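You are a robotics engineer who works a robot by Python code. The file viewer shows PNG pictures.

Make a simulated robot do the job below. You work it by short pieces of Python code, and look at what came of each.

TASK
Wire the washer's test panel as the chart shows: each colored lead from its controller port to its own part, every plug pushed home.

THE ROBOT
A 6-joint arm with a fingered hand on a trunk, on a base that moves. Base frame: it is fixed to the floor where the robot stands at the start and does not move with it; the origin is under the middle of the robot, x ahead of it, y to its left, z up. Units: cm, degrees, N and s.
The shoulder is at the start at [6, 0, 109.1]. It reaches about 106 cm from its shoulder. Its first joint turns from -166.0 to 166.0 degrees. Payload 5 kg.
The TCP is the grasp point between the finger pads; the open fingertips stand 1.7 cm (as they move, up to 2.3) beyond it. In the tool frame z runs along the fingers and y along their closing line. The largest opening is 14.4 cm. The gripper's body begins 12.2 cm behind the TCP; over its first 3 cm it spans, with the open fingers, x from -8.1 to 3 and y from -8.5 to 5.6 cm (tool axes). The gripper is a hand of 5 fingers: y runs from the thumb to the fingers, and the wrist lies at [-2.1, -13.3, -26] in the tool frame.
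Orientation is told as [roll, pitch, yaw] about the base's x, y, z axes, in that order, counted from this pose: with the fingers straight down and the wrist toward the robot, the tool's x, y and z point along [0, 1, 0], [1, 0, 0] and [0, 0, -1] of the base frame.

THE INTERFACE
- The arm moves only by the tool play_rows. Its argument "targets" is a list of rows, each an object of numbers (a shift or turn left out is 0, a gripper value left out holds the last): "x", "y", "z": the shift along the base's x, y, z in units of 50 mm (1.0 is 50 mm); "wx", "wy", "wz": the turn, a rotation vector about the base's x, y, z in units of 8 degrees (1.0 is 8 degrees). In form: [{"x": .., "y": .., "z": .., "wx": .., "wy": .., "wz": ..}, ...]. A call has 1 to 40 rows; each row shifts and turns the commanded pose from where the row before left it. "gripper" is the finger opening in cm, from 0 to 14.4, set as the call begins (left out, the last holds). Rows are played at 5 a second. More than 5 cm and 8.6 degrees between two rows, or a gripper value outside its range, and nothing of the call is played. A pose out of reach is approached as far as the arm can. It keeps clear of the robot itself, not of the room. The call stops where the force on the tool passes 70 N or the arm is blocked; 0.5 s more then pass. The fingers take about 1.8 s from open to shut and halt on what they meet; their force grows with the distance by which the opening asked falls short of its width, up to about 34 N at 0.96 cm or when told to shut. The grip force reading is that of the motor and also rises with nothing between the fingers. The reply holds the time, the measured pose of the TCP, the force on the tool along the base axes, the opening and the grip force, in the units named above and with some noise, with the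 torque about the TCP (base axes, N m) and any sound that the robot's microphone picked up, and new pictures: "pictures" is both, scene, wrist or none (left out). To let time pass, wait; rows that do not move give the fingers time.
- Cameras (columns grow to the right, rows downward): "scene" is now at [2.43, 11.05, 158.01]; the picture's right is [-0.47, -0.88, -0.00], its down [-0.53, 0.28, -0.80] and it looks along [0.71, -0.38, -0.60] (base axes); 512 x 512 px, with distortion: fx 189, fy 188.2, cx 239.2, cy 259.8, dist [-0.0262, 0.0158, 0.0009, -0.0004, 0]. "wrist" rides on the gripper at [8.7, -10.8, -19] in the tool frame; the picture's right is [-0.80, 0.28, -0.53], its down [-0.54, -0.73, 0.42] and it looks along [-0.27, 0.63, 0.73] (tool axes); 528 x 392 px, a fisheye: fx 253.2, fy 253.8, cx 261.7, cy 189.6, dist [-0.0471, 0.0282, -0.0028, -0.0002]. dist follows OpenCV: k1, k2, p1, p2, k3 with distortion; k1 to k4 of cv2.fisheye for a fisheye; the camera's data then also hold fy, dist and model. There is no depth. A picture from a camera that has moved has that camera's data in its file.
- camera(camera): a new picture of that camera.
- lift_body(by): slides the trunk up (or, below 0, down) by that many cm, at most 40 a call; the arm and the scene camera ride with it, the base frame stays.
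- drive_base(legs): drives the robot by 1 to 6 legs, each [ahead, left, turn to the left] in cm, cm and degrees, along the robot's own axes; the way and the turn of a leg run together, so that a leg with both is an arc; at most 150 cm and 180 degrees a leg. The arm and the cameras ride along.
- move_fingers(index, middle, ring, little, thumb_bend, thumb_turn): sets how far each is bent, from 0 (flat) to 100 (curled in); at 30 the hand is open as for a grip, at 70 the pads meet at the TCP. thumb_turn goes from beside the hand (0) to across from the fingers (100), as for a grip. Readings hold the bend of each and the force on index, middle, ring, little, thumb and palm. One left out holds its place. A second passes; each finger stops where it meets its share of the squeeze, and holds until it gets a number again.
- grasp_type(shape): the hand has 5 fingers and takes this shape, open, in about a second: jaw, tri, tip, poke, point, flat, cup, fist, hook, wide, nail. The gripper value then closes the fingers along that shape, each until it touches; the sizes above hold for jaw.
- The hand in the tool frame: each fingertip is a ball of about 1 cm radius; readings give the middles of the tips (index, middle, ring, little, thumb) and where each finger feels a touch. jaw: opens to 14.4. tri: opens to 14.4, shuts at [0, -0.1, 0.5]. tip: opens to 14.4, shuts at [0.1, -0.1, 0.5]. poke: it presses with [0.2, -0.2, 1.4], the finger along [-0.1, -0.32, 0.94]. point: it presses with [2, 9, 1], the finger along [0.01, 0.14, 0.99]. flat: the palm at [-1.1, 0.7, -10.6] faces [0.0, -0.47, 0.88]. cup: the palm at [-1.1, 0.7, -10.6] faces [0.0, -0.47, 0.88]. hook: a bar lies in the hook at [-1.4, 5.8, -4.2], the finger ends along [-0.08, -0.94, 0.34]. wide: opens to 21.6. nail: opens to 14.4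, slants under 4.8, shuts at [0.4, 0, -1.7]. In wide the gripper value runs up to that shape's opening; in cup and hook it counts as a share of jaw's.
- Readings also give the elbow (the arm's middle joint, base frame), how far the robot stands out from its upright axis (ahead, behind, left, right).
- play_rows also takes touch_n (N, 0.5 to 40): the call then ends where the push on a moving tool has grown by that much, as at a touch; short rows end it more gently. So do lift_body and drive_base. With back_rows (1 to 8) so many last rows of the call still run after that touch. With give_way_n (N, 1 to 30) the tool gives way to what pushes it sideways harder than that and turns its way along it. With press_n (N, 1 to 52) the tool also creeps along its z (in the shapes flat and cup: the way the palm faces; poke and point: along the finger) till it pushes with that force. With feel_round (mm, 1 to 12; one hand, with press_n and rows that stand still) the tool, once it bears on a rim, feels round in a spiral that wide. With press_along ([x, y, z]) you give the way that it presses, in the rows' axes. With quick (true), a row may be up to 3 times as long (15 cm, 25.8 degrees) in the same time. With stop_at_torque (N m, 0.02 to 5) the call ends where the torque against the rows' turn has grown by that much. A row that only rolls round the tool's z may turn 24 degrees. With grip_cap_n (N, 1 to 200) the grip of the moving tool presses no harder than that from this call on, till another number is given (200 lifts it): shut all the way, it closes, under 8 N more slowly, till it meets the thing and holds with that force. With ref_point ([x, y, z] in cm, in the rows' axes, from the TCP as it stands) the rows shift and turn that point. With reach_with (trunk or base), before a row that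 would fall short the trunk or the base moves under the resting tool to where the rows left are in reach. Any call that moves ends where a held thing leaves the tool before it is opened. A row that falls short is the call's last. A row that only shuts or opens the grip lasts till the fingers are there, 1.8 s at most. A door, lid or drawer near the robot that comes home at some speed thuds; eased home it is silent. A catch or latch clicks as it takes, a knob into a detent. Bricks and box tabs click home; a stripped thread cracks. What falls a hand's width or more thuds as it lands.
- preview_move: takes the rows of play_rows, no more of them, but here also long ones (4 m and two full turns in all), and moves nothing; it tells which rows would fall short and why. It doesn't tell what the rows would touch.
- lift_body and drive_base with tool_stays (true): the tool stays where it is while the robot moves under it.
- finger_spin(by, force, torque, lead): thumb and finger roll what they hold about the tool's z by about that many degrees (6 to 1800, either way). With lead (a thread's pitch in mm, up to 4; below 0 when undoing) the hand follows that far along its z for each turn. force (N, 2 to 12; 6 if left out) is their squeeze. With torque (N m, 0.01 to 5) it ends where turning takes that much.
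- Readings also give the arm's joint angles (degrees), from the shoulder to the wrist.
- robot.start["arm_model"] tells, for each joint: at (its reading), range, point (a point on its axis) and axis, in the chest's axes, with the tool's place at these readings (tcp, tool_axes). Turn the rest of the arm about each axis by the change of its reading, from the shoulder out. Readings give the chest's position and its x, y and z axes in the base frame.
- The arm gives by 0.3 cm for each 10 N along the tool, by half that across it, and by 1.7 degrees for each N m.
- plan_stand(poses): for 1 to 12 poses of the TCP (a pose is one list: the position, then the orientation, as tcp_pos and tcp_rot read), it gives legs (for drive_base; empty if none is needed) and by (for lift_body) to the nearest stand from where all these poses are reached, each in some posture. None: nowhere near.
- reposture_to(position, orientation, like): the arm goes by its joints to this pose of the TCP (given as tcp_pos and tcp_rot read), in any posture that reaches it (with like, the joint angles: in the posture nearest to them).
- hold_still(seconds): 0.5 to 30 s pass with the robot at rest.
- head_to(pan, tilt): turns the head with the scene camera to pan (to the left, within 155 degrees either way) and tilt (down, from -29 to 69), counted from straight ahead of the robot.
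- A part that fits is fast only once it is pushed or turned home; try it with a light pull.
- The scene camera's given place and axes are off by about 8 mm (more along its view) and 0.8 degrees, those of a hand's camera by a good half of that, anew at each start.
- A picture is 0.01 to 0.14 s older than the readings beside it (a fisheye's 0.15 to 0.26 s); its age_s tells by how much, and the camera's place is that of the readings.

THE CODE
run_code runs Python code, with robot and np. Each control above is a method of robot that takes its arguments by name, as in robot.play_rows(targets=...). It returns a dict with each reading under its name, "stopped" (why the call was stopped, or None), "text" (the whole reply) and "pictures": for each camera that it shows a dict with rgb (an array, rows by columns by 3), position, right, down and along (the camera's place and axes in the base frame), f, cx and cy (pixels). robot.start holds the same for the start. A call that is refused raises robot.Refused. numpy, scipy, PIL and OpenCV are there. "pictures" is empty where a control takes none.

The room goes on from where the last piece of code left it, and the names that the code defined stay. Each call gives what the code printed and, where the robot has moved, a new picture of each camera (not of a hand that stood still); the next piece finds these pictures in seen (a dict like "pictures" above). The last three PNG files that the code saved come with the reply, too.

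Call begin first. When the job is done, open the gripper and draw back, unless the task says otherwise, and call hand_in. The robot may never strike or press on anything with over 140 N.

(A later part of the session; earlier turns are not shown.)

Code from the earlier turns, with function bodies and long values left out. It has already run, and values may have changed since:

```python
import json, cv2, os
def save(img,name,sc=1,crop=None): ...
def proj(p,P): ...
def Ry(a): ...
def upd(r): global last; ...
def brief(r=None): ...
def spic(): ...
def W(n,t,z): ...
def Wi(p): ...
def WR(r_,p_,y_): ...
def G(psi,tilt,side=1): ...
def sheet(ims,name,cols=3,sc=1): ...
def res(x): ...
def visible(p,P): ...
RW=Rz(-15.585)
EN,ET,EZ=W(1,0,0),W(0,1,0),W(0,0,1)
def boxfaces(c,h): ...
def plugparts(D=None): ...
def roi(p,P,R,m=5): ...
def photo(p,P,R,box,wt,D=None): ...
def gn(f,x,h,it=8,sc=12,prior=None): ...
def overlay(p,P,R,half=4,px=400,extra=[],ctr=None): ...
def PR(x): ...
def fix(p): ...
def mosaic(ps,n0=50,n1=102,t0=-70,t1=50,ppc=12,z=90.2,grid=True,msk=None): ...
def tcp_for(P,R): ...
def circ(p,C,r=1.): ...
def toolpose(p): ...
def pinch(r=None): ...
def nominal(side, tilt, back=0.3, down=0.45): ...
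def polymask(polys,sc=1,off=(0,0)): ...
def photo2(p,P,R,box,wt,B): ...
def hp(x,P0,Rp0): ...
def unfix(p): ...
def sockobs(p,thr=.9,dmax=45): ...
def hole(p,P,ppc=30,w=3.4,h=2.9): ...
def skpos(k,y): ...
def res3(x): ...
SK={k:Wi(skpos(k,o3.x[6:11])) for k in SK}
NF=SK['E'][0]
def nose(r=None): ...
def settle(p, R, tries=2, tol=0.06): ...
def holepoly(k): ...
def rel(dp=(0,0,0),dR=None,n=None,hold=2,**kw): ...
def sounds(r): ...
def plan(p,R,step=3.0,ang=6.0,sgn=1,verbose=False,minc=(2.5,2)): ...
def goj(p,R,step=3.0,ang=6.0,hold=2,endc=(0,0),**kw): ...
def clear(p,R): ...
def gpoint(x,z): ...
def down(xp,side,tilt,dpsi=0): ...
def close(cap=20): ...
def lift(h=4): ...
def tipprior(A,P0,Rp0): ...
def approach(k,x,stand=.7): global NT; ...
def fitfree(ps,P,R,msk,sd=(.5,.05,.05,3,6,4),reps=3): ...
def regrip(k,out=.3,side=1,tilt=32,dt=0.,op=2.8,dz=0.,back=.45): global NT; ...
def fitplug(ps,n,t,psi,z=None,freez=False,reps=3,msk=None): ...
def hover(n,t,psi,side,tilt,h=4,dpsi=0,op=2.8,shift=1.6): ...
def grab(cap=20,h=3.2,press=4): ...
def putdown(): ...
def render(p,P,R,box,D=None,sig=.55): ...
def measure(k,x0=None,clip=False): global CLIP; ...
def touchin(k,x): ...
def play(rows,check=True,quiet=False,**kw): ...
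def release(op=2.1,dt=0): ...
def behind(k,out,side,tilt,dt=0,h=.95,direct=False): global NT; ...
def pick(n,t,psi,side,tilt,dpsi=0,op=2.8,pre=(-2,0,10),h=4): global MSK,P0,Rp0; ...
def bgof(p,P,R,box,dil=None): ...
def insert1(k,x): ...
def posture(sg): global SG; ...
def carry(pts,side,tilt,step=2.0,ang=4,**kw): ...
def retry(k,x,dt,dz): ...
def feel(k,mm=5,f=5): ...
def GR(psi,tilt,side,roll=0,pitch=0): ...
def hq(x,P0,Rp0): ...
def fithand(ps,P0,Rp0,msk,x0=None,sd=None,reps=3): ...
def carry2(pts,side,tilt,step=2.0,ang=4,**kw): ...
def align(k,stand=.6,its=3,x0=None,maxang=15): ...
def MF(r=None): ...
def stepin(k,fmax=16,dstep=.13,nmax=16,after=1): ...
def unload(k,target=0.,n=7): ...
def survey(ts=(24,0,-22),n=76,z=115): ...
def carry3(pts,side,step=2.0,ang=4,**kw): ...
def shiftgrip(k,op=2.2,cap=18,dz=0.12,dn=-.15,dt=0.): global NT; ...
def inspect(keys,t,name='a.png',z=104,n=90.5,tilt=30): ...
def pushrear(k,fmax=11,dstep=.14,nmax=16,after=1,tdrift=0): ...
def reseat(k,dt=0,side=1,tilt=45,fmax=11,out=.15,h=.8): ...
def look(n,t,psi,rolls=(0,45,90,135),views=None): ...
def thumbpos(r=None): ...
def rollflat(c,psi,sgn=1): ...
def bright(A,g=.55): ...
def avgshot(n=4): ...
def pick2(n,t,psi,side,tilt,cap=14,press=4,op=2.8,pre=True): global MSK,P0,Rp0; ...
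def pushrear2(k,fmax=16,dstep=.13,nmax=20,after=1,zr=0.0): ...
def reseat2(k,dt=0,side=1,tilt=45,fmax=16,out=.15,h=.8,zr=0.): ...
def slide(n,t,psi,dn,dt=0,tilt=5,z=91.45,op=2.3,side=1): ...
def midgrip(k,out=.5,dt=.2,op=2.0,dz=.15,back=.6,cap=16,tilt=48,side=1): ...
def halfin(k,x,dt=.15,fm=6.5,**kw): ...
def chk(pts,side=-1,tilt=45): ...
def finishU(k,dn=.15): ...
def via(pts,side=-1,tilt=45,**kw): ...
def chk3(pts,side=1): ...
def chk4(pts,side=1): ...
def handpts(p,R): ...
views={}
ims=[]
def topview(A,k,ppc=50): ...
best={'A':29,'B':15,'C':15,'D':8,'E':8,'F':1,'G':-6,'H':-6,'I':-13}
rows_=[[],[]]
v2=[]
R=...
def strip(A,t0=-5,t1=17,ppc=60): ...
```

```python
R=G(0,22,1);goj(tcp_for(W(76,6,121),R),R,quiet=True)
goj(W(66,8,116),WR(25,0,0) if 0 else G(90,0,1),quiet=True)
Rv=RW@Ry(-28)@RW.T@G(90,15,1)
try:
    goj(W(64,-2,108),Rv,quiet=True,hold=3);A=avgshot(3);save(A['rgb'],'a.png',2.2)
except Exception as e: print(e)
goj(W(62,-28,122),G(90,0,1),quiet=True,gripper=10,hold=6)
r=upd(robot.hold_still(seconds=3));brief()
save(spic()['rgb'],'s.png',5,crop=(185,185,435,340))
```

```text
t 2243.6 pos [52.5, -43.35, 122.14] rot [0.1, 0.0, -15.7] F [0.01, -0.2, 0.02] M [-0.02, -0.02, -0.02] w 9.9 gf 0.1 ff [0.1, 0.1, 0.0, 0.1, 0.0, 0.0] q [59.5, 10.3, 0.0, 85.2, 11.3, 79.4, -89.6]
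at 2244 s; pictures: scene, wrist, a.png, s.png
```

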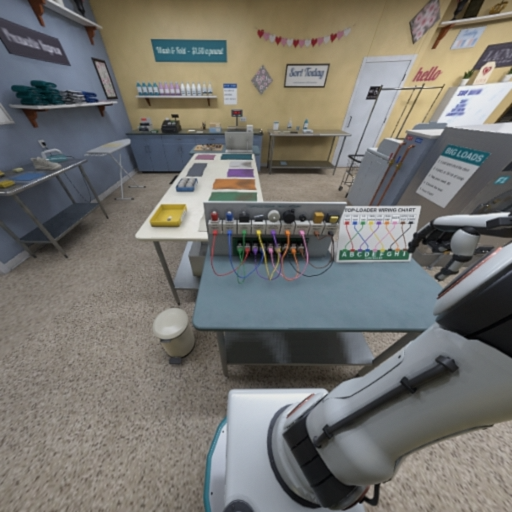

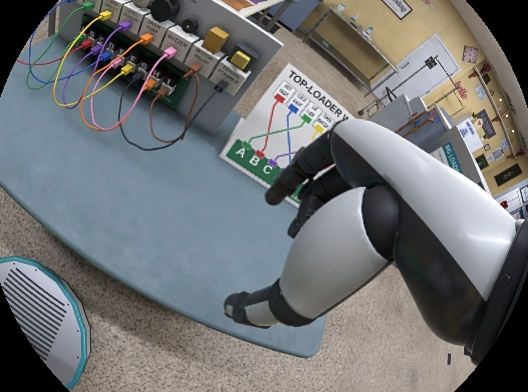

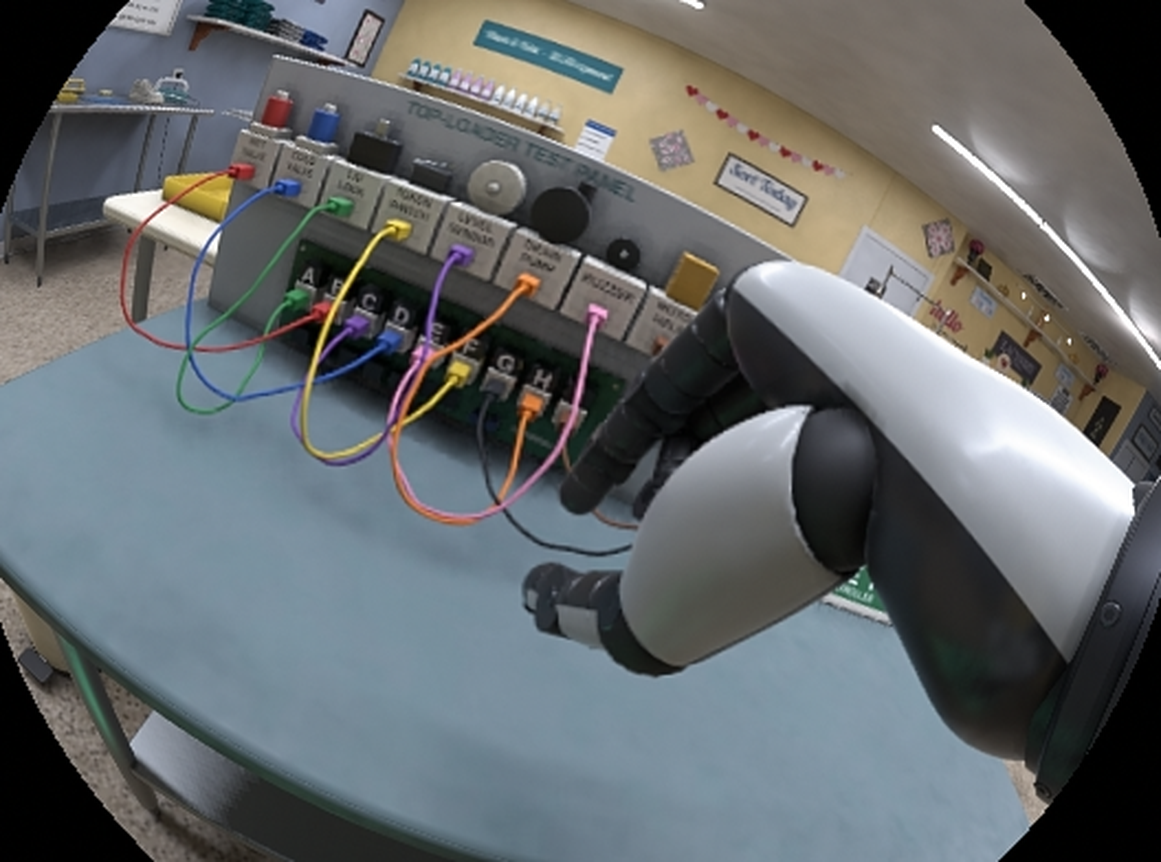

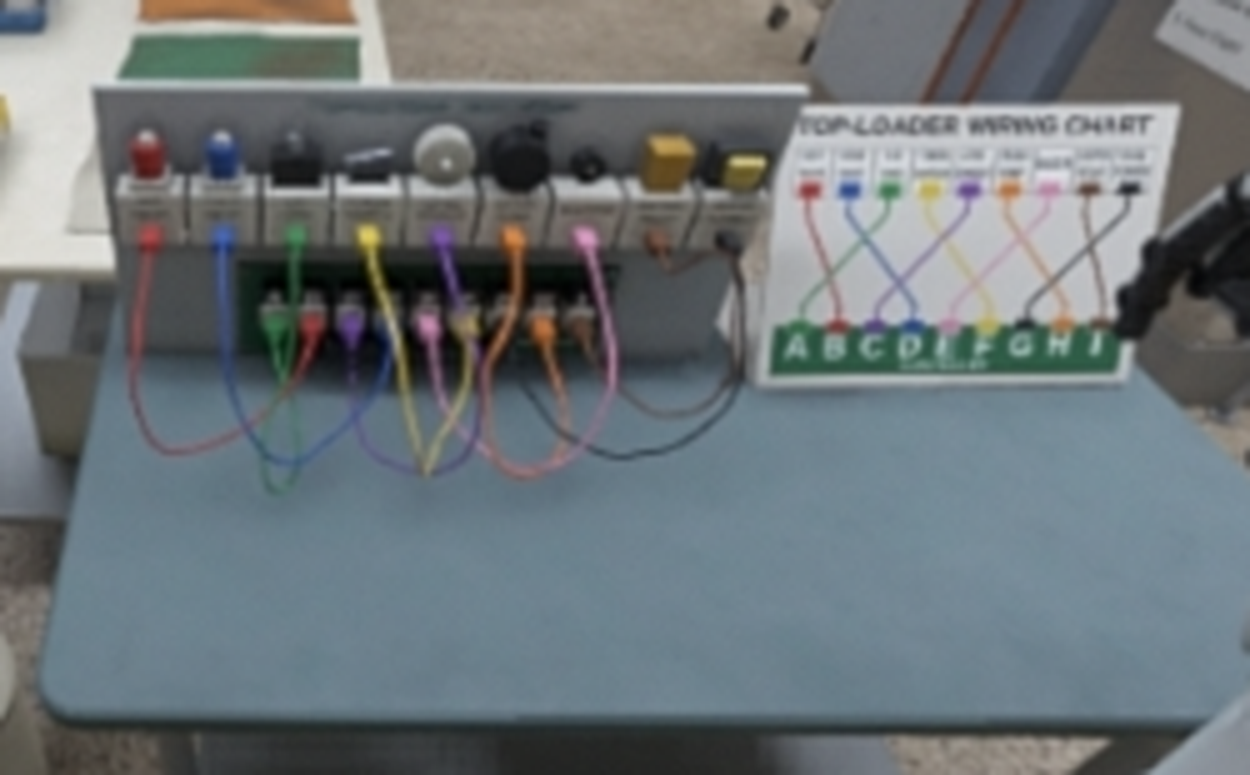

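Request:
hand_in()

```text
Handed in.
```

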